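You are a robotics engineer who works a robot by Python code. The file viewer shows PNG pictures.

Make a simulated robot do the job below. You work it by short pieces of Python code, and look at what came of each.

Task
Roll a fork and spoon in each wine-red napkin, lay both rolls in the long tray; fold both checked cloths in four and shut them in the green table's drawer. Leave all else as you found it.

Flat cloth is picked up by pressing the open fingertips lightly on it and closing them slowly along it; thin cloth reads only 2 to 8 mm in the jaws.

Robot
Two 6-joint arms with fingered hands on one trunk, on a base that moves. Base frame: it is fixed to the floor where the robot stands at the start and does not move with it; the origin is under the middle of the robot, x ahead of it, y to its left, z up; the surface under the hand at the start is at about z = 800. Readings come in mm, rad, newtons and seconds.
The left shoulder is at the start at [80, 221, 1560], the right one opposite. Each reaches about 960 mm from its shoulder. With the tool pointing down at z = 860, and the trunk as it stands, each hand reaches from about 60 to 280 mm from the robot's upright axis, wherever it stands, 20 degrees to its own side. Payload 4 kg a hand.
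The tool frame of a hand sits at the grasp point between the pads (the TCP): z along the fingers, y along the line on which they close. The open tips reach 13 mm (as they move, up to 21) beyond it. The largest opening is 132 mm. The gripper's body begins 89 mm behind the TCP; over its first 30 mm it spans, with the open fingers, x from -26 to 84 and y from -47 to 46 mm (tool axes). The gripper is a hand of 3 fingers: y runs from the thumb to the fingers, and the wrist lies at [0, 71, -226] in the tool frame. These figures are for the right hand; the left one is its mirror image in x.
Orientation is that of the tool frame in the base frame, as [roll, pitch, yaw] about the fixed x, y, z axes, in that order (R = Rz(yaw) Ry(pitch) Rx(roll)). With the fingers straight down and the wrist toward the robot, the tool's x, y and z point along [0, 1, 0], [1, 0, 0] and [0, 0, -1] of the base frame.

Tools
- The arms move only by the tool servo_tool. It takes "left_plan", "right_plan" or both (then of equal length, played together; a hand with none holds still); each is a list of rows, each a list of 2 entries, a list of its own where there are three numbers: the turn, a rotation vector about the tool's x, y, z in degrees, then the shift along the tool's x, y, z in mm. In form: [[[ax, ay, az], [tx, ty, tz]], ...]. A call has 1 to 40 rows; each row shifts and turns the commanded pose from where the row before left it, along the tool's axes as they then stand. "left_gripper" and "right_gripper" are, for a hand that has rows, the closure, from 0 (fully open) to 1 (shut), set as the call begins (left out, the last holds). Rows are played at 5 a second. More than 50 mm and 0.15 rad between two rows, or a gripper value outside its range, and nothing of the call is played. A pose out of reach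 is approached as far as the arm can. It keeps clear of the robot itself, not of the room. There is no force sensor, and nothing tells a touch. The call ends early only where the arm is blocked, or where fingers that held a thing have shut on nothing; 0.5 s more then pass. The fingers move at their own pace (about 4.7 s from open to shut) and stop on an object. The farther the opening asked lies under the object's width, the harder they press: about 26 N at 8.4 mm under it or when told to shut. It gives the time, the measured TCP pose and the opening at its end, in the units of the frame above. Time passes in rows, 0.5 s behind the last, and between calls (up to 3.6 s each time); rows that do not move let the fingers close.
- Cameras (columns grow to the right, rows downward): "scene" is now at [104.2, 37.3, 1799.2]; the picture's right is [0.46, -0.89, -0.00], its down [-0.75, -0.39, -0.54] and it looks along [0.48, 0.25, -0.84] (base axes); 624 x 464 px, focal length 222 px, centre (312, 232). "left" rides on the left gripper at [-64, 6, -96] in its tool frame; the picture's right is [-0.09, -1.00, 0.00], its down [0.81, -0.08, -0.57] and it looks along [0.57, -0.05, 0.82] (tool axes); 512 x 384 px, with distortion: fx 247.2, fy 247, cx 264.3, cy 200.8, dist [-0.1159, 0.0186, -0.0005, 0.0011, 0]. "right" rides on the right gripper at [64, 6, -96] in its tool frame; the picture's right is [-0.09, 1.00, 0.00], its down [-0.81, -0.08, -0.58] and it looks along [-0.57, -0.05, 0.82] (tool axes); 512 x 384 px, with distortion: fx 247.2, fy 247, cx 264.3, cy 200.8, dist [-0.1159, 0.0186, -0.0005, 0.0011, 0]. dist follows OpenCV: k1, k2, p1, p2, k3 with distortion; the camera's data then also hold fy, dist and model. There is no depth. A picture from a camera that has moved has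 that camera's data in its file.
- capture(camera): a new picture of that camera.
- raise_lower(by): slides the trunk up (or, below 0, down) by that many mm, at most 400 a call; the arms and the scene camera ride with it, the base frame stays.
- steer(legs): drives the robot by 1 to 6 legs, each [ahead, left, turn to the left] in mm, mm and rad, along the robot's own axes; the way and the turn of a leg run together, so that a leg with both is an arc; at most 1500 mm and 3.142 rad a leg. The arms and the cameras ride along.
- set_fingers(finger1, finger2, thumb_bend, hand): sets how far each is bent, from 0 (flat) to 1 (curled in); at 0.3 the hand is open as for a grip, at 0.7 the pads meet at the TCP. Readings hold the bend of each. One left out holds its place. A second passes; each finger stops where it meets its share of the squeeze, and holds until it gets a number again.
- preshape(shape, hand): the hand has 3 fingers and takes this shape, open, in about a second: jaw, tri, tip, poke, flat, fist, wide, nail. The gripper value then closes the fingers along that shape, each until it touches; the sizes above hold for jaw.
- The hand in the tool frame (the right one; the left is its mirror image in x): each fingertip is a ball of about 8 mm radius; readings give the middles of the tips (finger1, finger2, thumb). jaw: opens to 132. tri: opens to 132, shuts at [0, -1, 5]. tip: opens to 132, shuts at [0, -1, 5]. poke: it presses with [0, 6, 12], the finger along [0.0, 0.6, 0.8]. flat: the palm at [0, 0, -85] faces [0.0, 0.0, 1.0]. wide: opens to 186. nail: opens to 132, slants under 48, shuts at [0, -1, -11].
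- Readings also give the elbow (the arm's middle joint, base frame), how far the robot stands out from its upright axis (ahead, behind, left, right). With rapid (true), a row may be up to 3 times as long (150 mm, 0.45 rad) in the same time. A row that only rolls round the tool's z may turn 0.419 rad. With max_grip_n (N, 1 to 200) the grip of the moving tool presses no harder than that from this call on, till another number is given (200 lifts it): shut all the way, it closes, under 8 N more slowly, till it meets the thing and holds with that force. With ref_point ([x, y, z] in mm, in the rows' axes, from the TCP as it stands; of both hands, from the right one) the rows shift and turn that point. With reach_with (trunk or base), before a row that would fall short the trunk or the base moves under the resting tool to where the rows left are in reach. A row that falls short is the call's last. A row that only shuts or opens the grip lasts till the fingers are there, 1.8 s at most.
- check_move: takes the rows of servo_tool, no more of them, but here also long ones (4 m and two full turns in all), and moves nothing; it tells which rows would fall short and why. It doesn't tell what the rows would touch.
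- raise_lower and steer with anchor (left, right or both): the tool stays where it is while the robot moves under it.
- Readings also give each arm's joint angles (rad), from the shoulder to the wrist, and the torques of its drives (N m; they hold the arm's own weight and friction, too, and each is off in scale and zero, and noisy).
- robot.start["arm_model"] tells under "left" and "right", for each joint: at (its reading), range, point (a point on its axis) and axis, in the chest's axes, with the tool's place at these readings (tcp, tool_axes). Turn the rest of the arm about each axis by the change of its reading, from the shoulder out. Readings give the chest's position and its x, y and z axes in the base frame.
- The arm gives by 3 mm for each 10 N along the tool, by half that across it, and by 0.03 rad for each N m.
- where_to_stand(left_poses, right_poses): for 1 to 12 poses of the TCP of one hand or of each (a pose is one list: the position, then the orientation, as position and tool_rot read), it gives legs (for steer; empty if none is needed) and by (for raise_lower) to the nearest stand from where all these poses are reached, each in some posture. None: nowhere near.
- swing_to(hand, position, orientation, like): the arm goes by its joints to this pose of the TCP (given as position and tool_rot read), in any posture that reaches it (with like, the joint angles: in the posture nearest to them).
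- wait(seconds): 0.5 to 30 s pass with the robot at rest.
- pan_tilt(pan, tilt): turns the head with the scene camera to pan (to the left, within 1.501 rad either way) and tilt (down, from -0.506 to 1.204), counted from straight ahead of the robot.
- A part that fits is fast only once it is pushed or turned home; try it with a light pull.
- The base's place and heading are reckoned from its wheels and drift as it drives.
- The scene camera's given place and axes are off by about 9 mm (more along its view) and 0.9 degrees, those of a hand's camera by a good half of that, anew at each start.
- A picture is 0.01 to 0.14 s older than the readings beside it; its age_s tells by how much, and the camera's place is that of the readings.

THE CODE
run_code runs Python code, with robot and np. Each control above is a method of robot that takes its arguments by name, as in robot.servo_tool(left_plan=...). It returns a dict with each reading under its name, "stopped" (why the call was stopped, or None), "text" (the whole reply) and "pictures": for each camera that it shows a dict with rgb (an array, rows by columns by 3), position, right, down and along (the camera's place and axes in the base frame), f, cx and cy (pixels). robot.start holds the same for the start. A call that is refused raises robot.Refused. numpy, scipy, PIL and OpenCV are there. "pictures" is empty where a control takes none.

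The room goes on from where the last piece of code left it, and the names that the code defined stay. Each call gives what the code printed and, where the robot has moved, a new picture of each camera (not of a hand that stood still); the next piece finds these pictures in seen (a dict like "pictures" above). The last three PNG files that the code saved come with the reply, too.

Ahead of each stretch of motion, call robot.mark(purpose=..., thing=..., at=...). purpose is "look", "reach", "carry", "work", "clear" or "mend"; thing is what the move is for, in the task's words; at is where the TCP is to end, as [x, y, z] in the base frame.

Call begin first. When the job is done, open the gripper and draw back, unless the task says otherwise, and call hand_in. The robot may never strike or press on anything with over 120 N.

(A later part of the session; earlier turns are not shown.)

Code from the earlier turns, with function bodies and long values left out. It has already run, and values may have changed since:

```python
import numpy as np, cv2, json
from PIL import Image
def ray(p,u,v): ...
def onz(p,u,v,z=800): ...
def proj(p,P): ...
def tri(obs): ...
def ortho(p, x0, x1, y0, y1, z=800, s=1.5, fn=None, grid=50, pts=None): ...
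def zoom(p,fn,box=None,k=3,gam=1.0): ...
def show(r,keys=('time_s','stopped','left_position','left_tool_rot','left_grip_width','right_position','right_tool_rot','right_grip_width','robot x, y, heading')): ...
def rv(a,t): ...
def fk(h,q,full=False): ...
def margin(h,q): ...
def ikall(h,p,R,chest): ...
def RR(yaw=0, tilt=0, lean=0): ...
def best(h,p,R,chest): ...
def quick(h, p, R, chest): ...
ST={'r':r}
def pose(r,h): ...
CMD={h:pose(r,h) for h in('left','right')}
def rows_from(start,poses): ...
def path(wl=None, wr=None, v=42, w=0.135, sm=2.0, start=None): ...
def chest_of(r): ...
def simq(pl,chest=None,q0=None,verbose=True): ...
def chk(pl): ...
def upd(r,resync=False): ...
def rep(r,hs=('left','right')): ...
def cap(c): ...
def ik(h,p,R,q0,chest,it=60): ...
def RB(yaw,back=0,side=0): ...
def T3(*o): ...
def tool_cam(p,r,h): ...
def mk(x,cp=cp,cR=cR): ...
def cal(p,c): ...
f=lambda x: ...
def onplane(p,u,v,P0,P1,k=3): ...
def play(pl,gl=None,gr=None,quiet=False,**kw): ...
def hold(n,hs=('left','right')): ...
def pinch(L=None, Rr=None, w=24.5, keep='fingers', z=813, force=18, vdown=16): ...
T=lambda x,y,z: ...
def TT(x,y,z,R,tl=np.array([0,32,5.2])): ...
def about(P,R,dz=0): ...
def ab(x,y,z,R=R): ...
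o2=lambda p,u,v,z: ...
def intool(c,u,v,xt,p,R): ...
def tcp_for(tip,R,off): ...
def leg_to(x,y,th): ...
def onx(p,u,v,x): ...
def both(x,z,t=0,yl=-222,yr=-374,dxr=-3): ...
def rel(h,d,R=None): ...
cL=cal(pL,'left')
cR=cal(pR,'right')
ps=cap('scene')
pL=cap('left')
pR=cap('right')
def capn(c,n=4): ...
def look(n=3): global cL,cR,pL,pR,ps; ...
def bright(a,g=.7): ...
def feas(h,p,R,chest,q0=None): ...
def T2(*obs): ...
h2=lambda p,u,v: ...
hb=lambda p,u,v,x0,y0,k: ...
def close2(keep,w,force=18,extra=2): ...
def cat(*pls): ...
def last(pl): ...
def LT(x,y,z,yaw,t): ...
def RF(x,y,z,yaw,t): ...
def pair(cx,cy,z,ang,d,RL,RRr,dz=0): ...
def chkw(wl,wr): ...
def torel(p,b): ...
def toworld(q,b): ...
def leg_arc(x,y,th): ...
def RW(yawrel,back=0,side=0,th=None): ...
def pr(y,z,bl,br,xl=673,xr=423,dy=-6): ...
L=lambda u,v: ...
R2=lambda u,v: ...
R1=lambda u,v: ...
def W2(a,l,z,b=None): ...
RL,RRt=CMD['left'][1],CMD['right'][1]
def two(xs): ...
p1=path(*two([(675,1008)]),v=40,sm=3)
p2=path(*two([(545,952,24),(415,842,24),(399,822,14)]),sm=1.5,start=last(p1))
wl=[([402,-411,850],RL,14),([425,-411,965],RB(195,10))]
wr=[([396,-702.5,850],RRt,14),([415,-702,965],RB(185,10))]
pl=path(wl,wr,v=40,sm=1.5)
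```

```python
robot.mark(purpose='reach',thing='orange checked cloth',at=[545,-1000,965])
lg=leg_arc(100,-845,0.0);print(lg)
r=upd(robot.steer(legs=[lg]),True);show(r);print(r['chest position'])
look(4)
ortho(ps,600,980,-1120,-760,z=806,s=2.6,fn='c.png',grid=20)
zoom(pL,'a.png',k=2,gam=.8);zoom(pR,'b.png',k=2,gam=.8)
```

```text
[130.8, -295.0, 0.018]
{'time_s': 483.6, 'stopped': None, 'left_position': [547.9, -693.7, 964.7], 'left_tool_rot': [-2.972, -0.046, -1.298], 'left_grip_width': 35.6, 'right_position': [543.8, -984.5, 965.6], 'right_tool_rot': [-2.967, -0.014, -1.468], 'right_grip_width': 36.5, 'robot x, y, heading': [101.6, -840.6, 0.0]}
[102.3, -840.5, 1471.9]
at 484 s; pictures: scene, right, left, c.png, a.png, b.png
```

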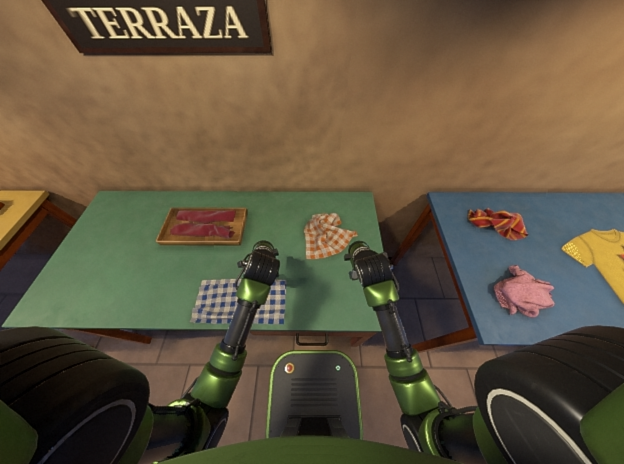

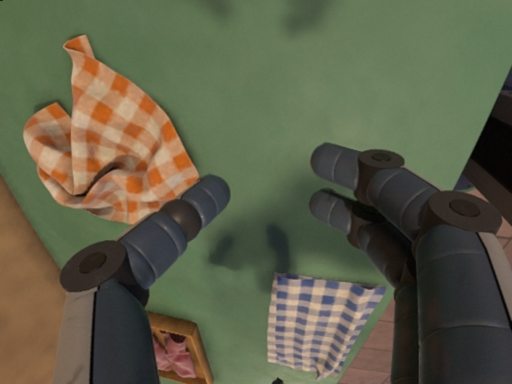

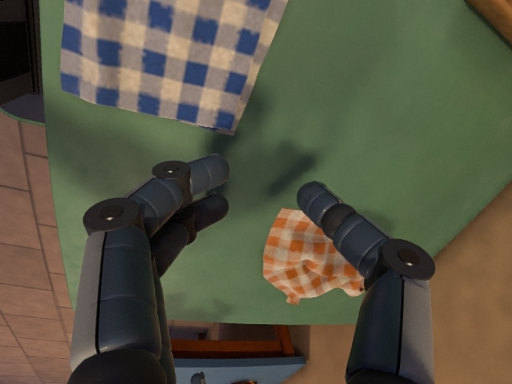

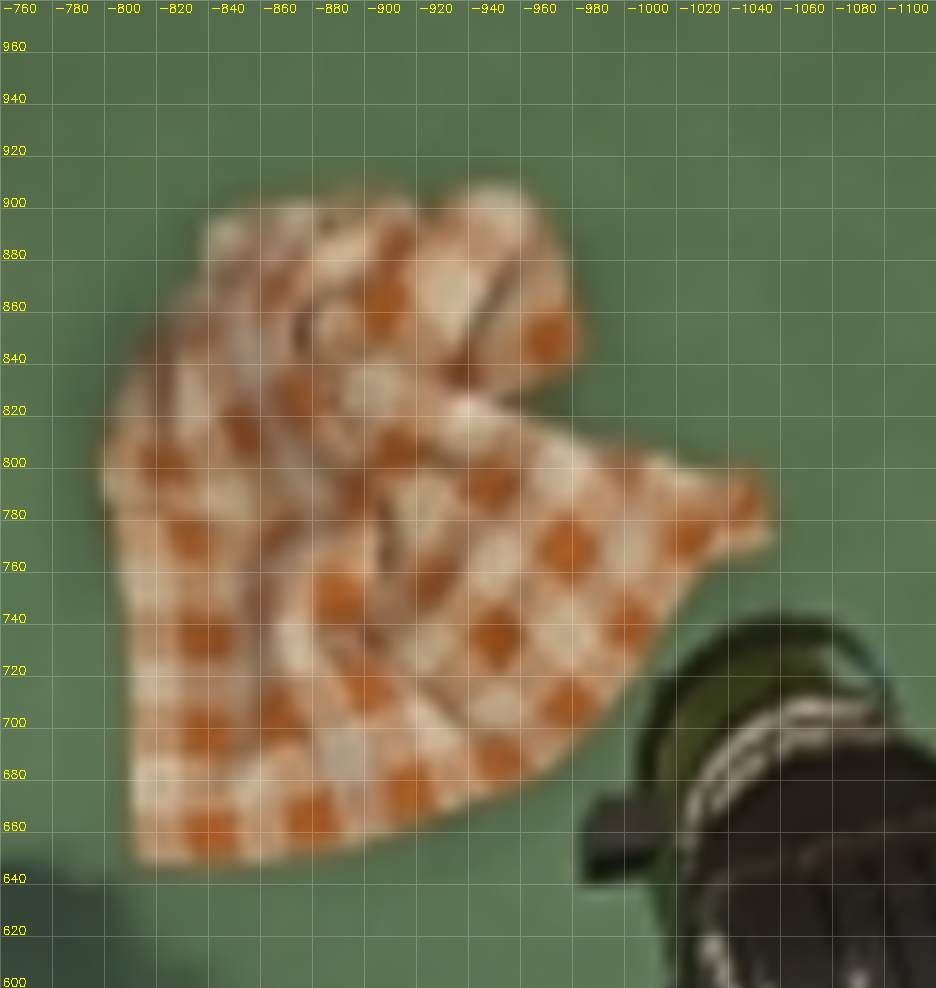

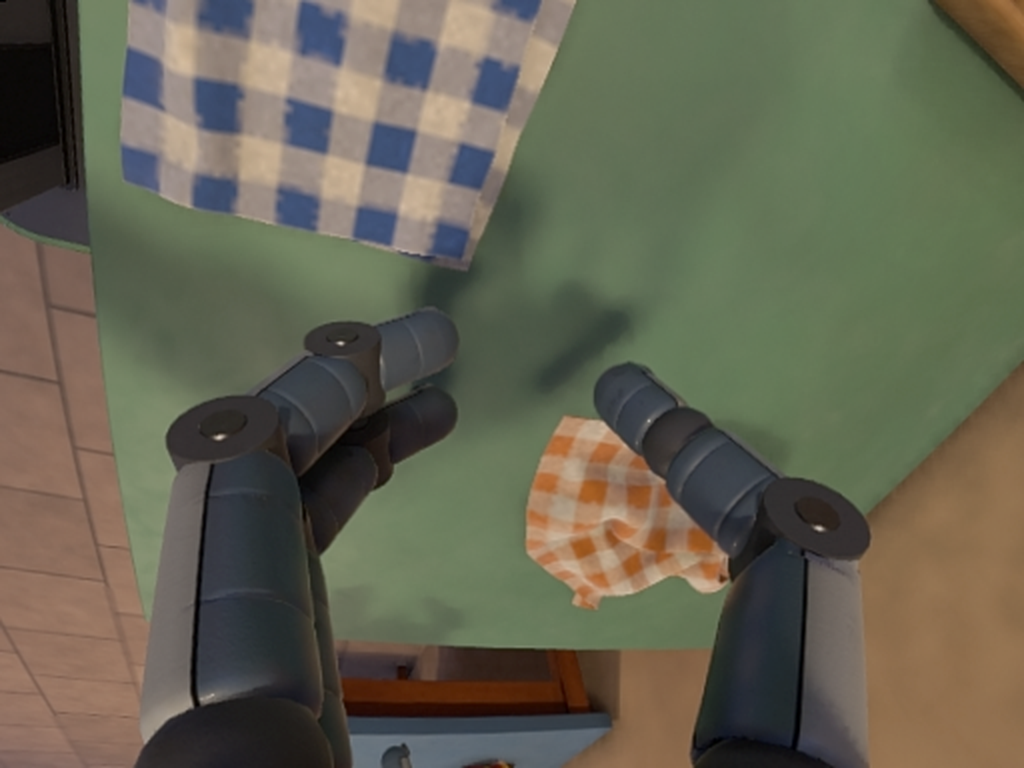

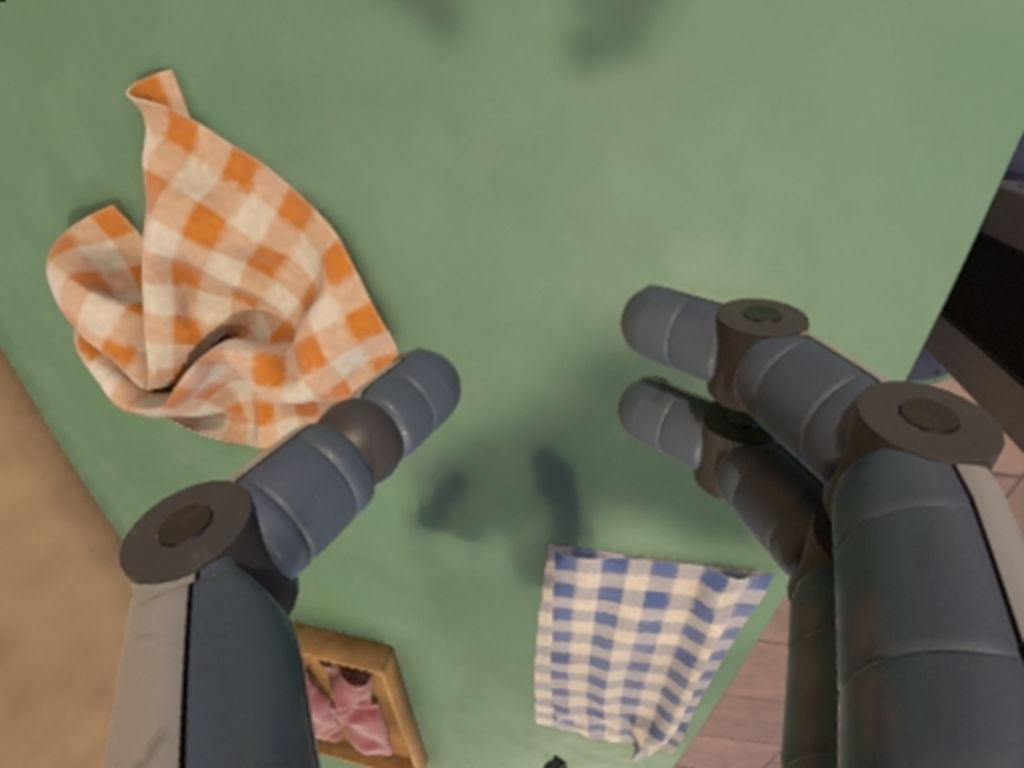

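```python
print('O1 L',o2(cL,564,416,804),'O2 R',o2(cR,172,70,808),o2(cR,127,93,812),o2(cR,190,118,804),o2(cR,143,130,806))
print('O2 tri',T2(h2(cR,172,70),h2(cL,573,601)),T2(h2(cR,127,93),h2(cL,597,608)))
RLo=RB(186);RRo=RB(178)
wl=[([684,-842,875],RLo)];wr=[([783,-1025,875],RRo)]
print(chkw(wl+[([684,-842,812],RLo)],wr+[([783,-1025,812],RRo)]))
print(feas('right',np.array([783,-1025,812.]),RRo,chest_of(ST['r'])),feas('left',np.array([684,-842,812.]),RLo,chest_of(ST['r'])))
```

```text
O1 L [ 648.88 -812.22  804.  ] O2 R [  766.38 -1053.22   808.  ] [  797.74 -1044.43   812.  ] [  766.62 -1029.01   804.  ] [  800.99 -1024.65   806.  ]
O2 tri (array([  769.3, -1053.4,   800.9]), [2.7, 2.7]) (array([  790.9, -1044.5,   814. ]), [3.1, 3.1])
OK
(array([-0.08,  0.51,  0.8 , -0.12, -0.61, -2.96]), np.float64(0.0)) (array([-0.48,  0.34,  1.06, -0.49, -0.86, -2.33]), np.float64(0.0))
at 484 s; pictures: scene
```

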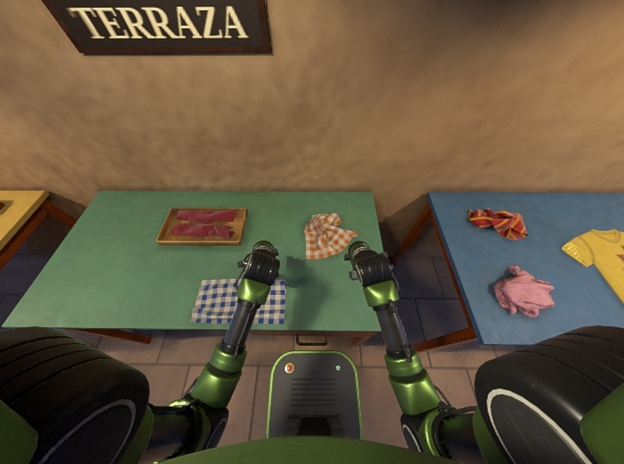

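```python
RRo=RB(176)
robot.mark(purpose='reach',thing='orange checked cloth',at=[782,-1028,860])
pl=path([([680,-838,860],RLo)],[([782,-1028,860],RRo)],v=42,sm=2)
if chk(pl): r=play(pl)
look(3)
zoom(pR,'b.png',box=(130,60,390,300),k=4,gam=.8)
a=ortho(cL,610,790,-960,-770,z=804,s=4,grid=20);Image.fromarray(bright(a)).save('a.png')
a=ortho(cR,690,880,-1100,-910,z=804,s=4,grid=20);Image.fromarray(bright(a)).save('c.png')
```

```text
check: every row is in reach
t=486.0 left [ 680.4 -840.2  859.5] err [ 0.4 -2.2 -0.5] rot 0.004 w 35.6 tips [[-11.5, 25.3, 5.2], [12.2, 26.5, 5.7], [-0.2, -27.4, 4.9]] q [-0.49  0.28  1.3  -0.44 -1.01 -2.42]
t=486.0 right [  781.8 -1030.8   859.4] err [-0.2 -2.8 -0.6] rot 0.004 w 36.5 tips [[12.0, 26.3, 4.7], [-11.9, 26.1, 5.1], [0.0, -26.8, 4.7]] q [-0.07  0.42  1.09 -0.12 -0.82 -2.95]
at 486 s; pictures: scene, right, left, b.png, a.png, c.png
```

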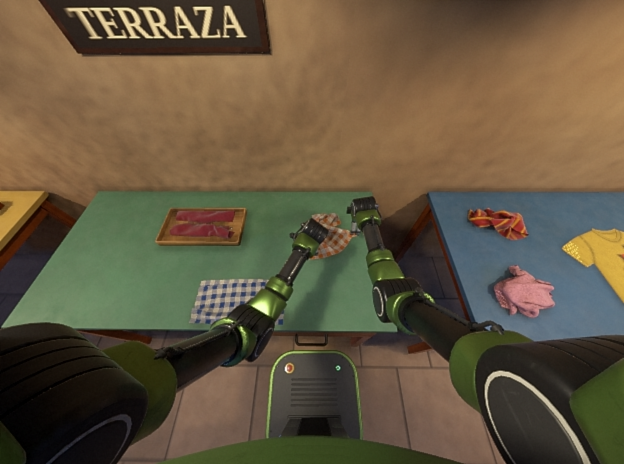

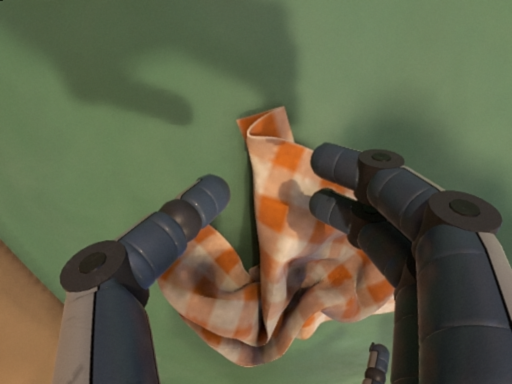

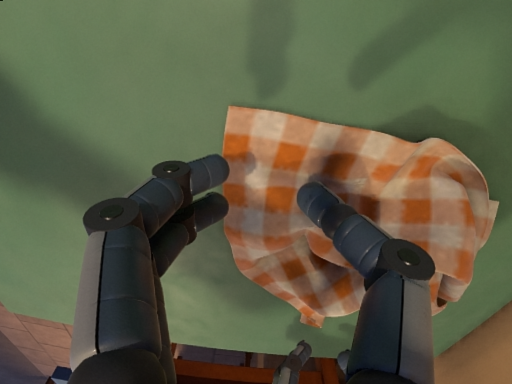

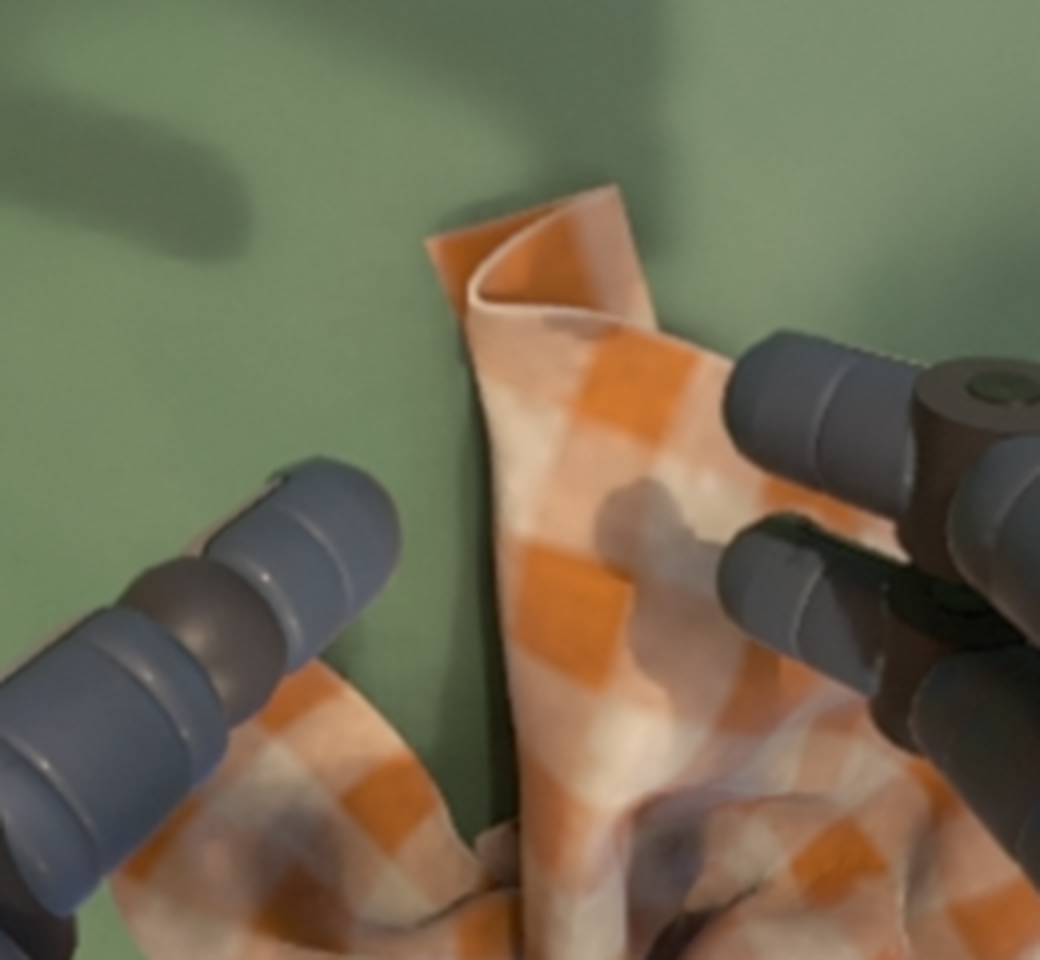

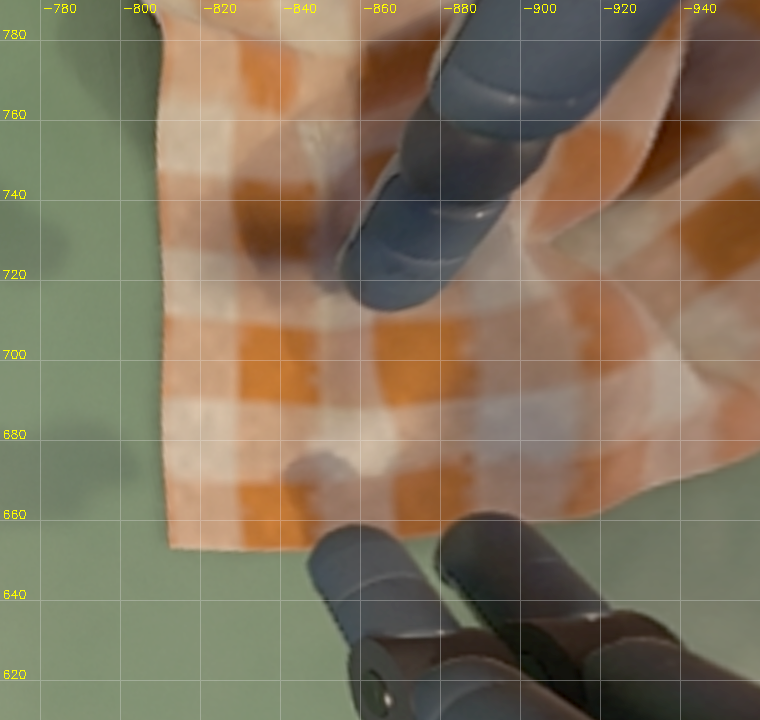

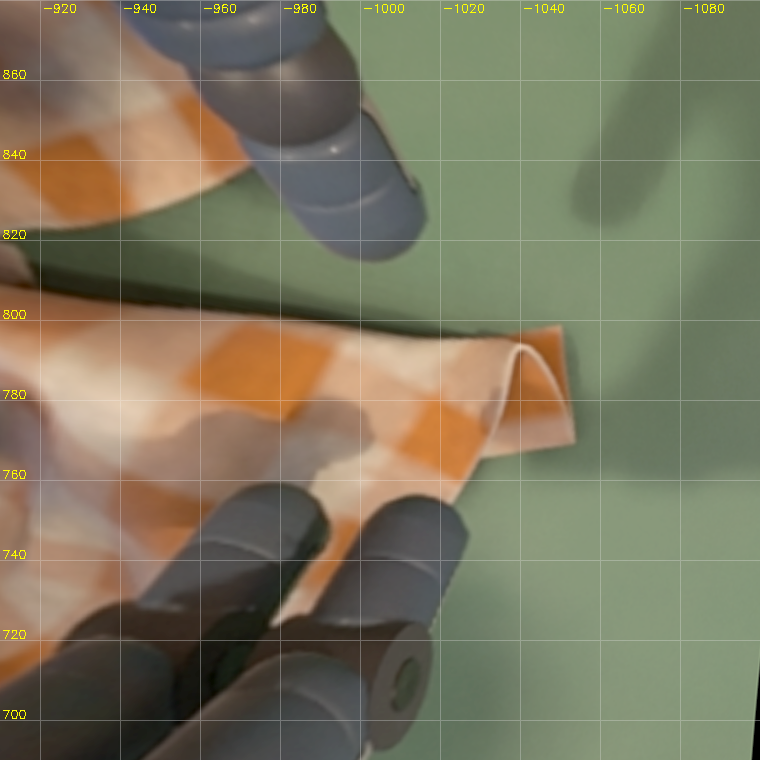

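```python
robot.mark(purpose='reach',thing='orange checked cloth',at=[742,-1002,813])
pl=path([([682,-835,828],RLo),([682,-835,812.5],RLo,7)],[([742,-1002,832],RRo),([742,-1002,813],RRo,7)],v=22,sm=1)
if chk(pl): r=play(pl)
r=close2({'left':'thumb','right':'thumb'},35)
look(2)
zoom(pL,'a.png',k=2,gam=.8);zoom(pR,'b.png',k=2,gam=.8)
```

```text
check: every row is in reach
t=488.1 left [ 683.  -837.7  814.9] err [ 1.  -2.7  2.4] rot 0.003 w 36.1 tips [[-11.5, 25.3, 5.2], [12.2, 26.5, 5.7], [-0.2, -27.4, 4.9]] q [-0.48  0.31  1.12 -0.48 -0.88 -2.35]
t=488.1 right [  743.  -1004.4   815.1] err [ 1.  -2.4  2.1] rot 0.005 w 36.7 tips [[12.0, 26.3, 4.7], [-11.9, 26.1, 5.1], [0.0, -26.8, 4.7]] q [-0.13  0.34  1.08 -0.19 -0.73 -2.84]
t=490.3 left [ 701.9 -836.   815.6] err [ 1.5  -2.93  3.1 ] rot 0.005 w 0.0 tips [[-12.2, 8.0, 6.8], [11.9, 7.3, 5.8], [0.4, -6.1, 4.4]] q [-0.46  0.36  1.04 -0.48 -0.85 -2.36]
t=490.3 right [  762.1 -1005.4   816.2] err [ 1.65 -2.11  3.2 ] rot 0.005 w 0.0 tips [[12.1, 1.5, 6.3], [-12.1, 8.3, 5.9], [-0.1, -7.4, 5.2]] q [-0.12  0.4   0.99 -0.19 -0.7  -2.84]
at 491 s; pictures: scene, right, left, a.png, b.png
```

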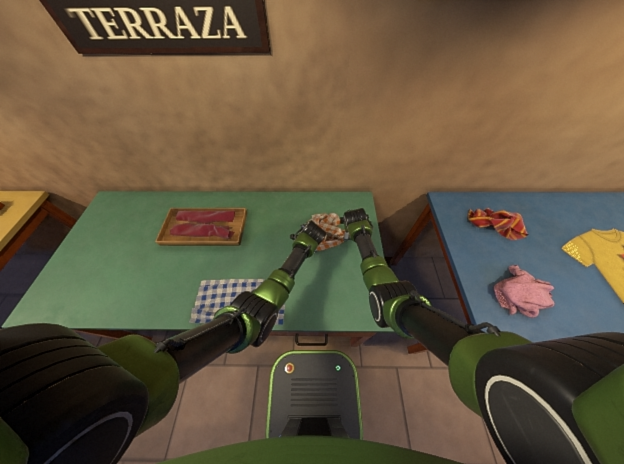

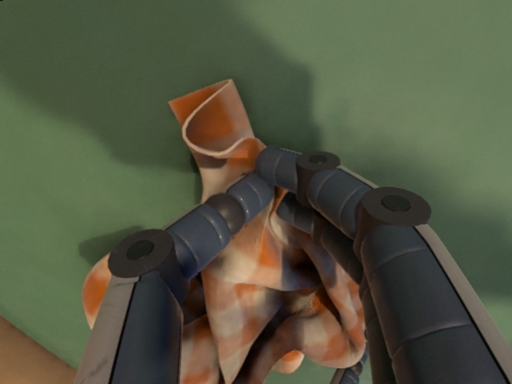

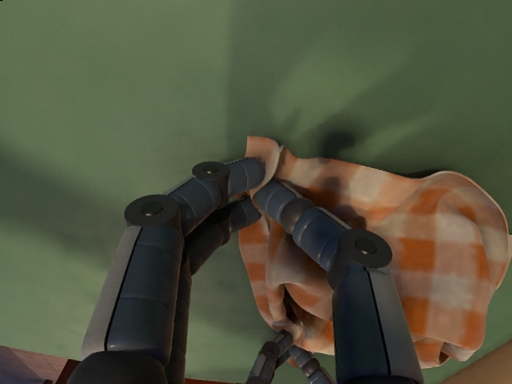

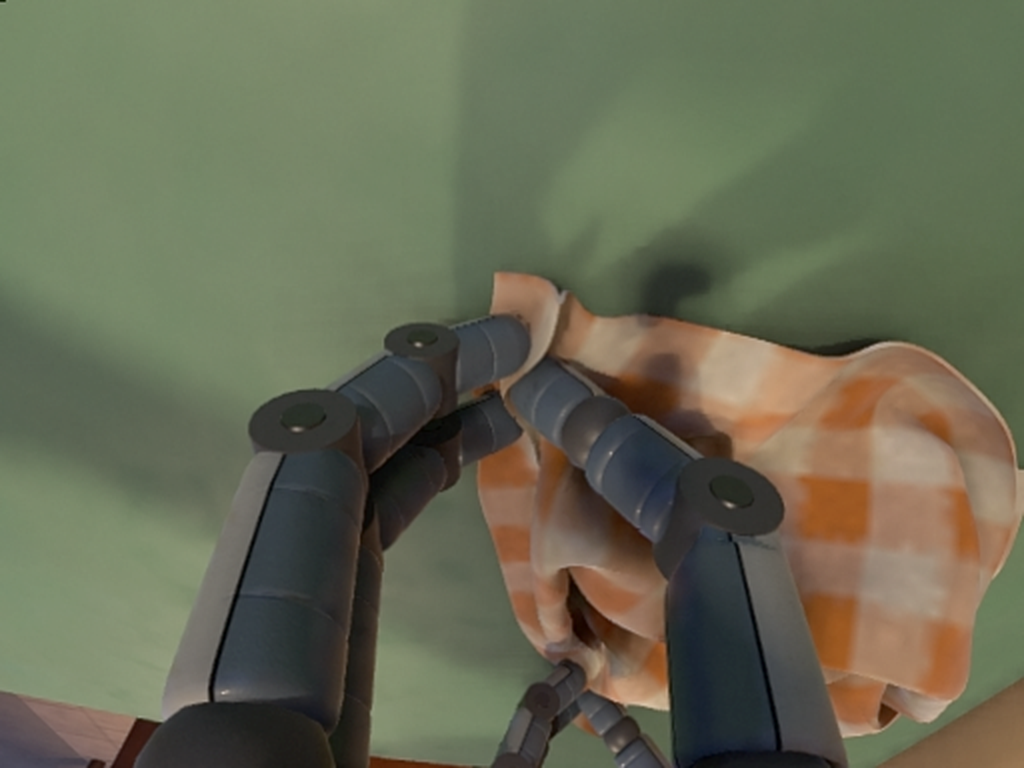

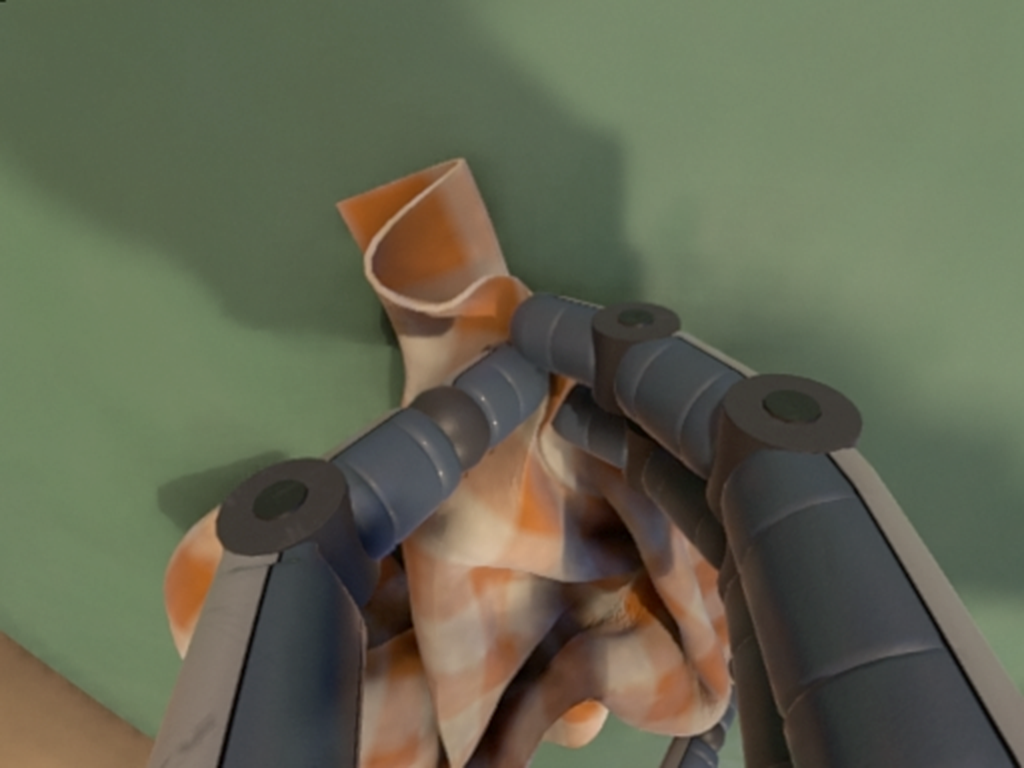

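```python
robot.mark(purpose='work',thing='orange checked cloth',at=[655,-962,835])
wl=[([692,-830,855],RLo,16),([630,-795,860],RLo,22),([612,-783,850],RLo,18)]
wr=[([750,-1000,858],RRo,16),([675,-972,858],RRo,22),([655,-962,838],RRo,18)]
pl=path(wl,wr,sm=1.5)
if chk(pl): r=play(pl)
look(3)
zoom(pR,'b.png',k=2,gam=.8)
ortho(ps,560,940,-1100,-720,z=806,s=2.4,fn='c.png',grid=20)
a=ortho(cR,610,840,-1090,-860,z=804,s=4,grid=20);Image.fromarray(bright(a)).save('a.png')
```

```text
check: every row is in reach
t=493.1 left [ 613.1 -785.4  849.7] err [ 1.1 -2.4 -0.3] rot 0.004 w 0.0 tips [[-11.8, 7.1, 5.1], [11.6, 7.6, 4.8], [-0.2, -4.6, 3.9]] q [-0.45  0.04  1.57 -0.41 -1.03 -2.49]
t=493.1 right [ 655.8 -964.3  838.3] err [ 0.8 -2.3  0.3] rot 0.003 w 0.0 tips [[11.8, 0.5, 5.8], [-12.0, 6.9, 6.3], [0.2, -5.6, 3.8]] q [-0.25  0.09  1.48 -0.26 -0.92 -2.73]
at 493 s; pictures: scene, right, left, b.png, c.png, a.png
```

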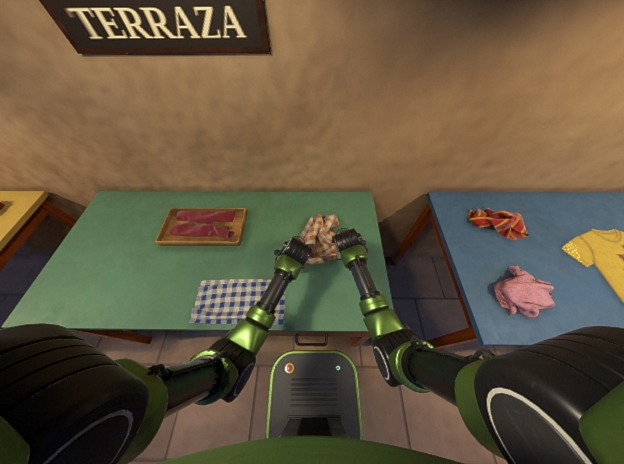

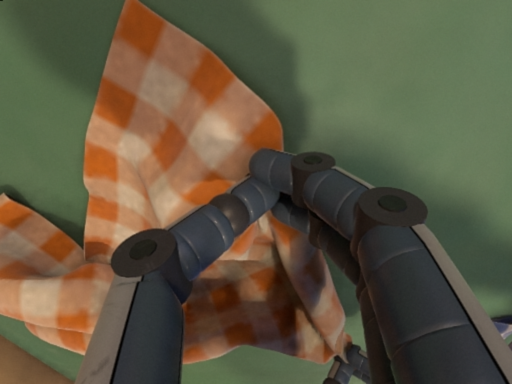

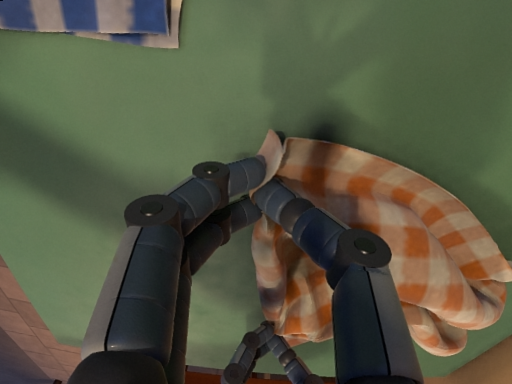

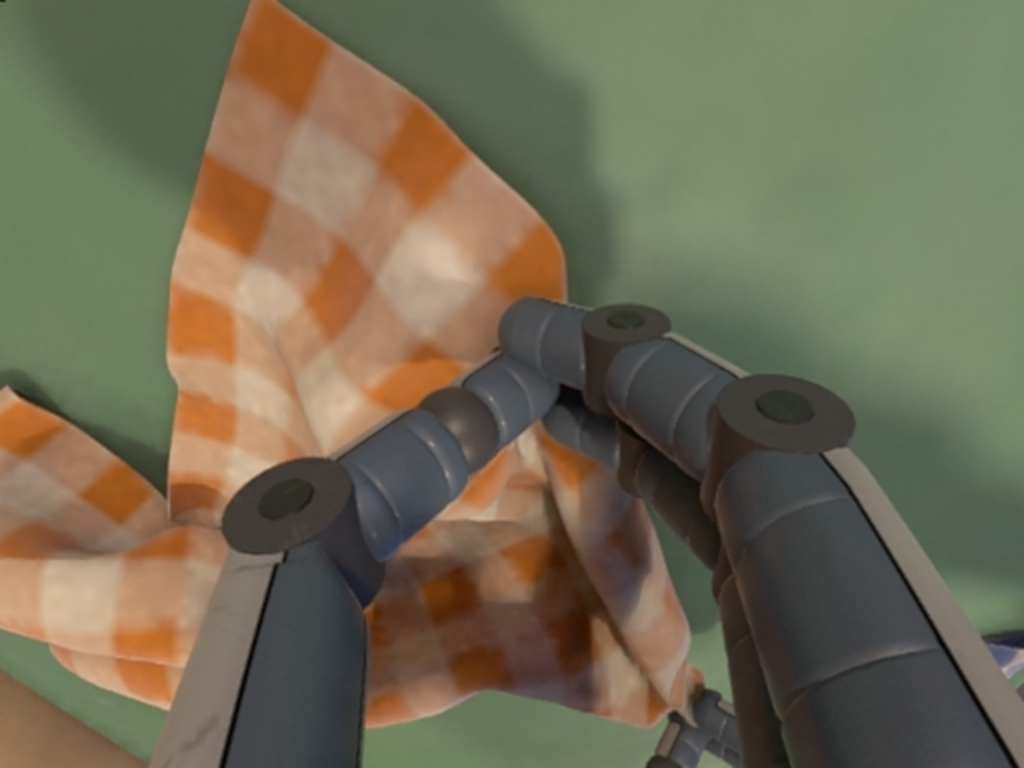

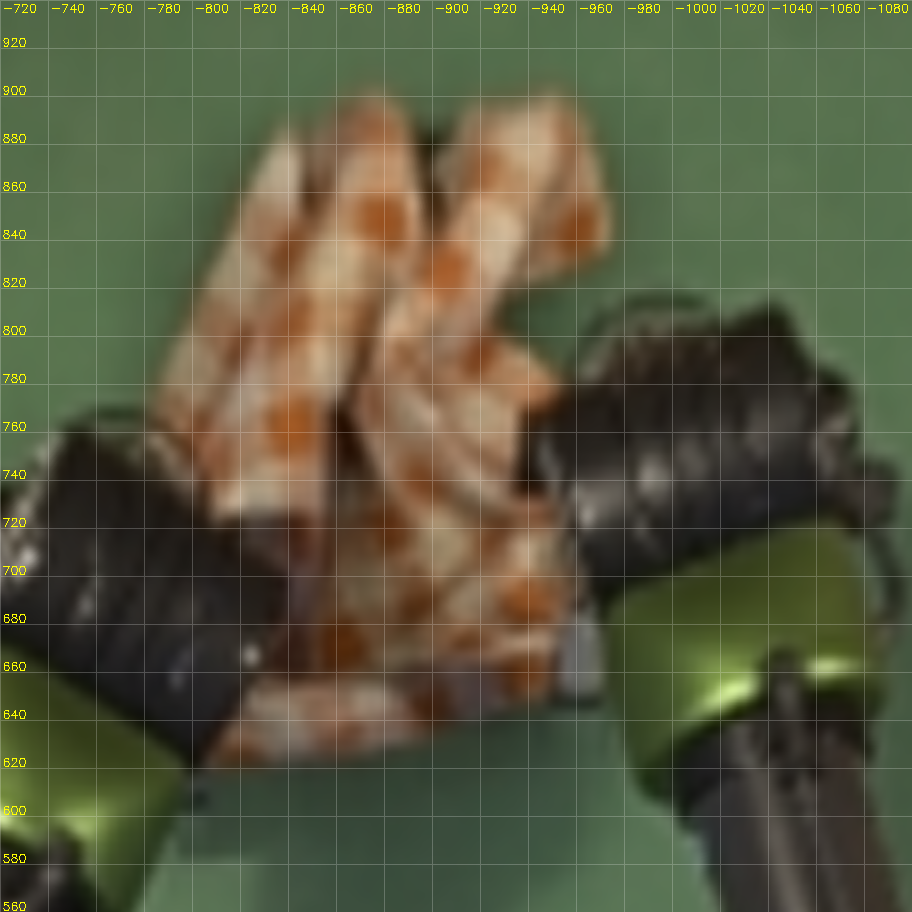

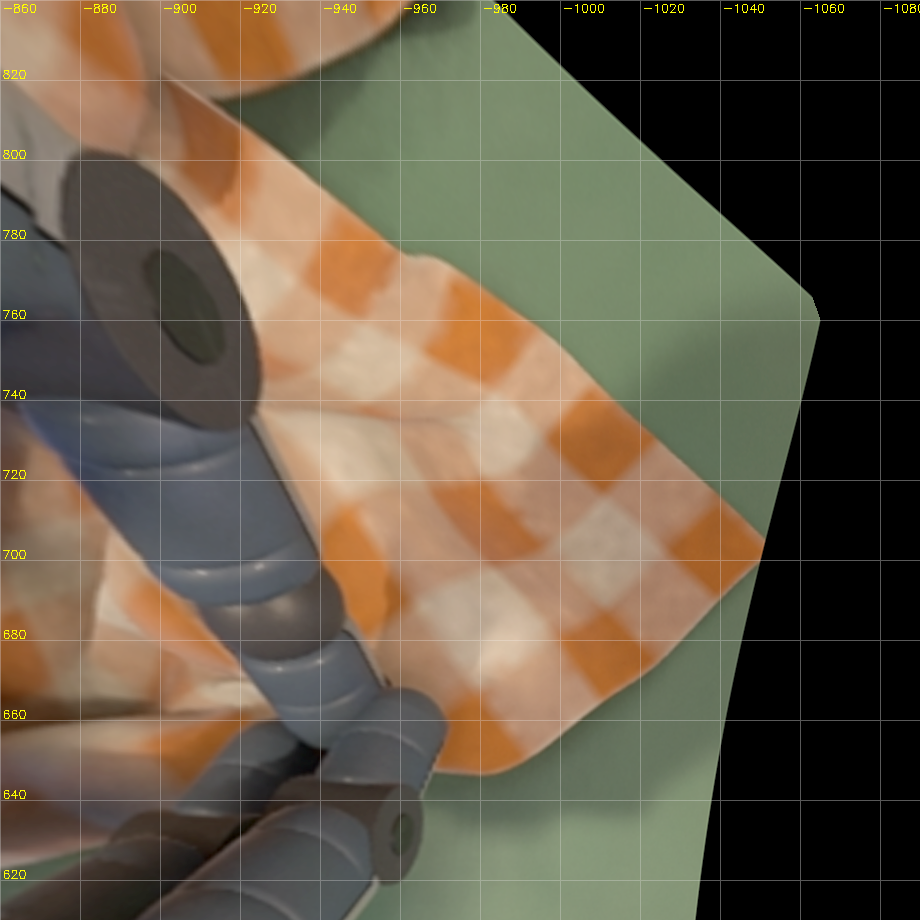

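```python
robot.mark(purpose='reach',thing='orange checked cloth',at=[703,-1018,845])
p0=path(None,[([655,-962,828],RRo,5)],sm=1)
p0=cat(p0,{'right':[p0['right'][-1]]*1})
p1=path(None,[([657,-964,858],RB(170),14),([690,-1005,865],RB(115)),([703,-1018,848],RB(90))],sm=1.5,start=last(p0),w=0.14)
pl=cat(p0,p1);print(len(pl['right']))
if chk(pl): r=play(pl,gr=0.74)
look(3)
zoom(pR,'b.png',k=2,gam=.8)
a=ortho(cR,610,840,-1100,-870,z=804,s=4,grid=20);Image.fromarray(bright(a)).save('a.png')
```

```text
18
check: every row is in reach
t=497.5 right [  703.4 -1020.8   847.5] err [ 0.4 -2.8 -0.5] rot 0.005 w 34.3 tips [[12.0, 25.0, 5.5], [-11.9, 24.8, 4.9], [0.6, -26.0, 3.8]] q [-0.21  0.45  1.02 -0.68 -1.62 -1.34]
at 497 s; pictures: scene, right, b.png, a.png
```

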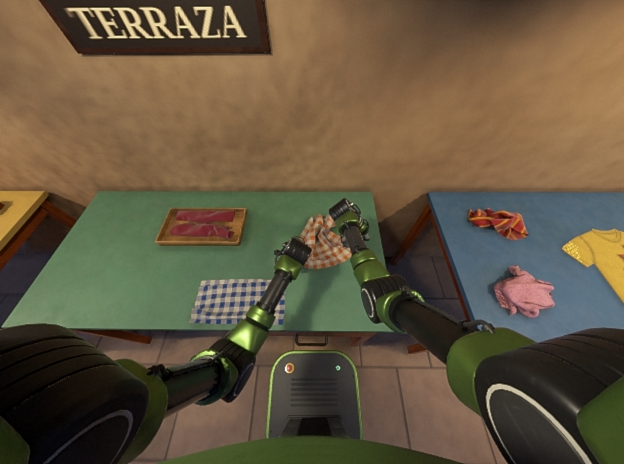

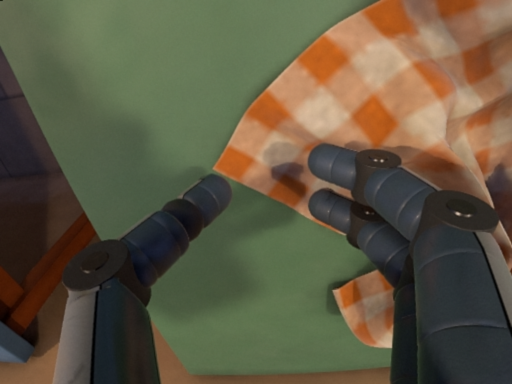

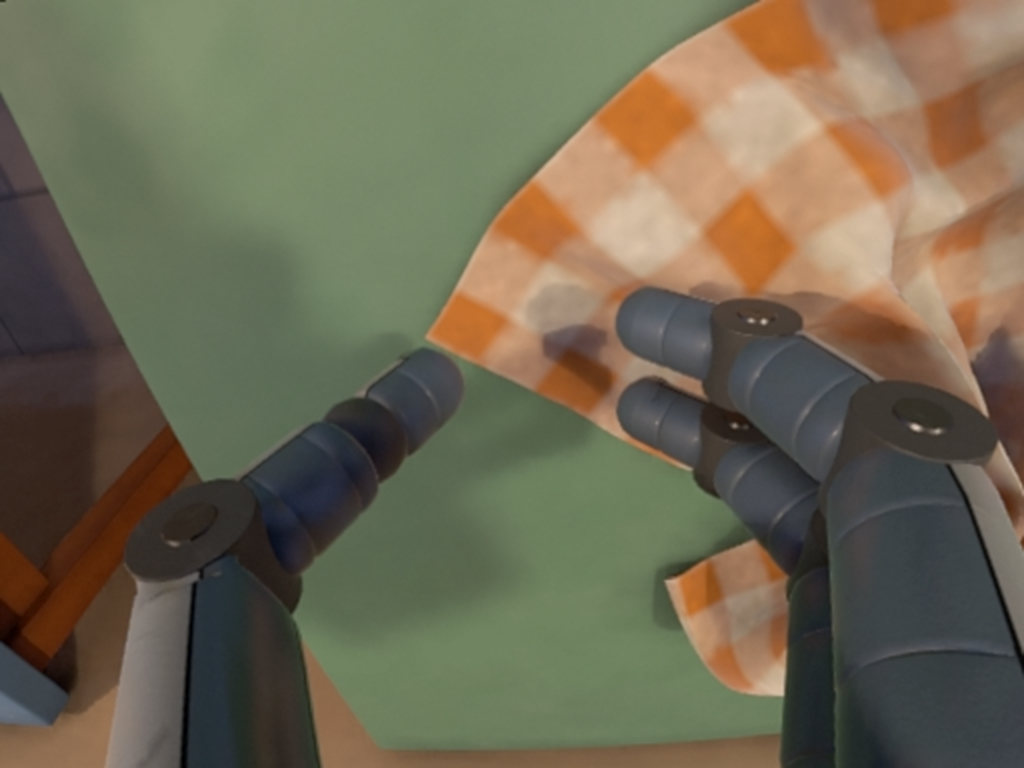

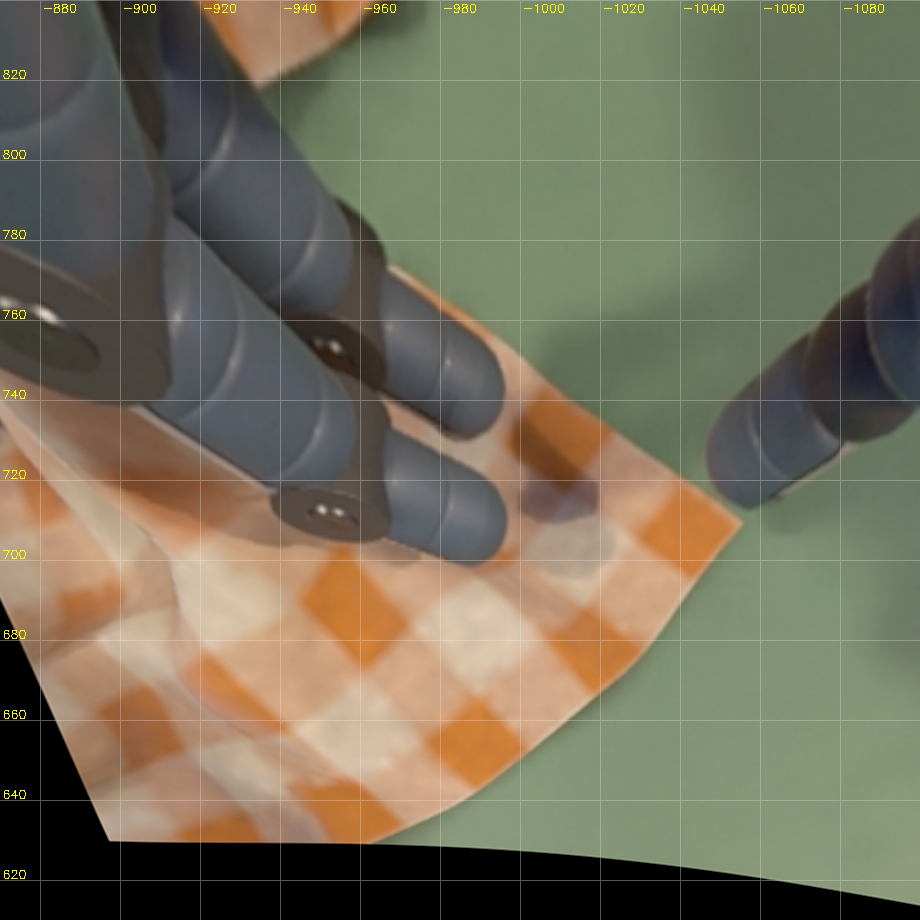

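```python
robot.mark(purpose='reach',thing='orange checked cloth',at=[707,-1017,813])
pl=path(None,[([706.5,-1016.5,827],RB(90)),([706.5,-1016.5,812.5],RB(90),7)],v=16,sm=1)
r=play(pl)
r=close2({'right':'none'},34)
look(2)
zoom(pR,'b.png',k=2,gam=.8)
for bk in (5,15,25):
    wl=[([640,-790,900],RB(186)),([745,-799,1050],RB(186,bk)),([800,-799,1165],RB(186,bk)),([675,-799,1100],RB(186,bk)),([400,-799,830],RB(186,10))]
    wr=[([700,-1030,880],RB(80)),([760,-1075,1050],RB(60,bk)),([795,-1091,1165],RB(50,bk)),([670,-1091,1100],RB(50,bk)),([395,-1091,830],RB(50,10))]
    print(bk,chkw(wl,wr))
```

```text
t=498.8 right [  707.4 -1018.7   814.7] err [ 0.9 -2.2  2.2] rot 0.005 w 34.5 tips [[12.0, 25.0, 5.5], [-11.9, 24.8, 4.9], [0.6, -26.0, 3.8]] q [-0.22  0.5   0.82 -0.68 -1.51 -1.25]
t=502.8 right [  708.1 -1018.8   814.5] err [ 1.6 -2.3  2. ] rot 0.005 w 0.0 tips [[11.7, 2.2, 5.0], [-12.1, 2.5, 5.9], [-0.2, -1.7, 4.4]] q [-0.22  0.5   0.82 -0.68 -1.51 -1.25]
5 right hand would fall short: row 2, 3, 4, 5 (row 2: joint 5 at its end (1 is at the shoulder); short by 76.0 mm and 0.14 rad; another posture of the a
15 right hand would fall short: row 2, 3, 4, 5 (row 2: joint 5 at its end (1 is at the shoulder); short by 44.0 mm and 0.105 rad; another posture of the 
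25 right hand would fall short: row 3, 4, 5 (row 3: joint 5 at its end (1 is at the shoulder); short by 102.0 mm and 0.157 rad; another posture of the ar
at 503 s; pictures: scene, right, b.png
```

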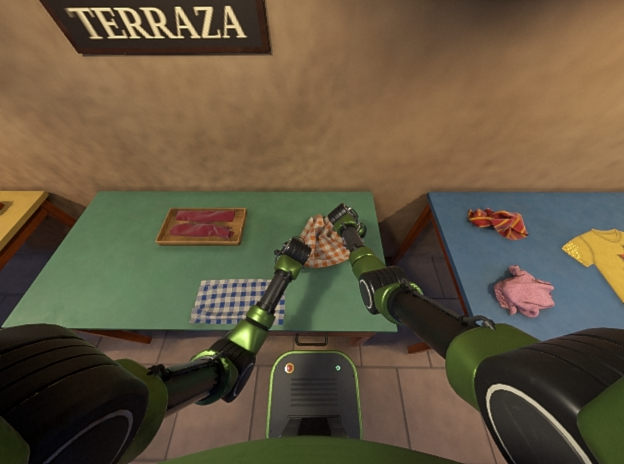

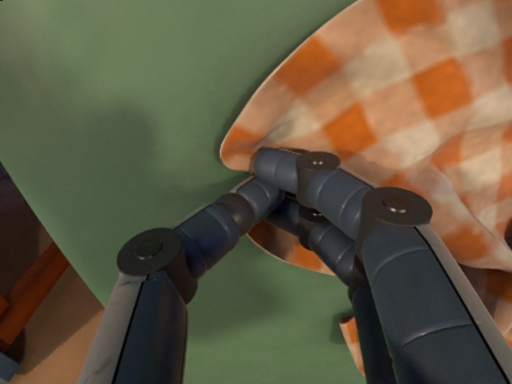

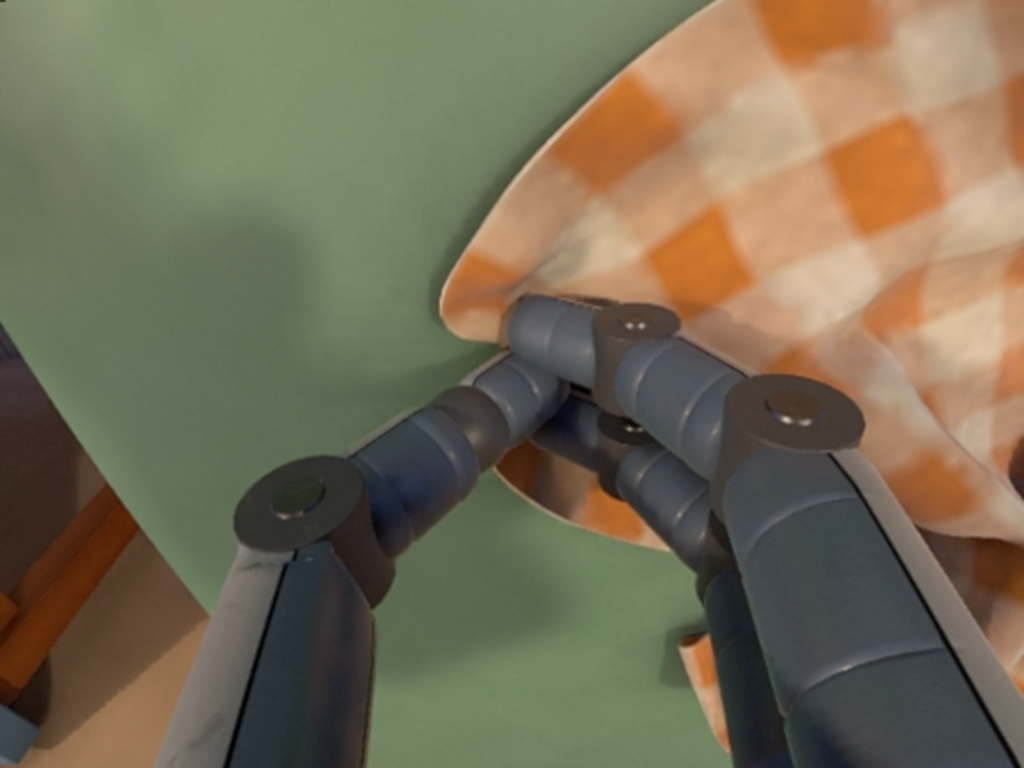

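```python
robot.mark(purpose='mend',thing='orange checked cloth',at=[703,-1012,845])
pl=path(None,[([706.5,-1016.5,822],RB(90),8),([700,-1010,846],RB(90),10)],sm=1)
r=play(pl,gr=0.74)
look(3)
zoom(pR,'b.png',k=2,gam=.8)
a=ortho(cR,610,840,-1100,-870,z=804,s=4,grid=20);Image.fromarray(bright(a)).save('a.png')
```

```text
t=504.4 right [  700.4 -1012.    845.6] err [ 0.4 -2.  -0.4] rot 0.007 w 33.9 tips [[11.2, 25.0, 6.5], [-11.4, 24.5, 5.4], [-0.6, -26.2, 4.0]] q [-0.23  0.44  1.02 -0.67 -1.63 -1.32]
at 504 s; pictures: scene, right, b.png, a.png
```

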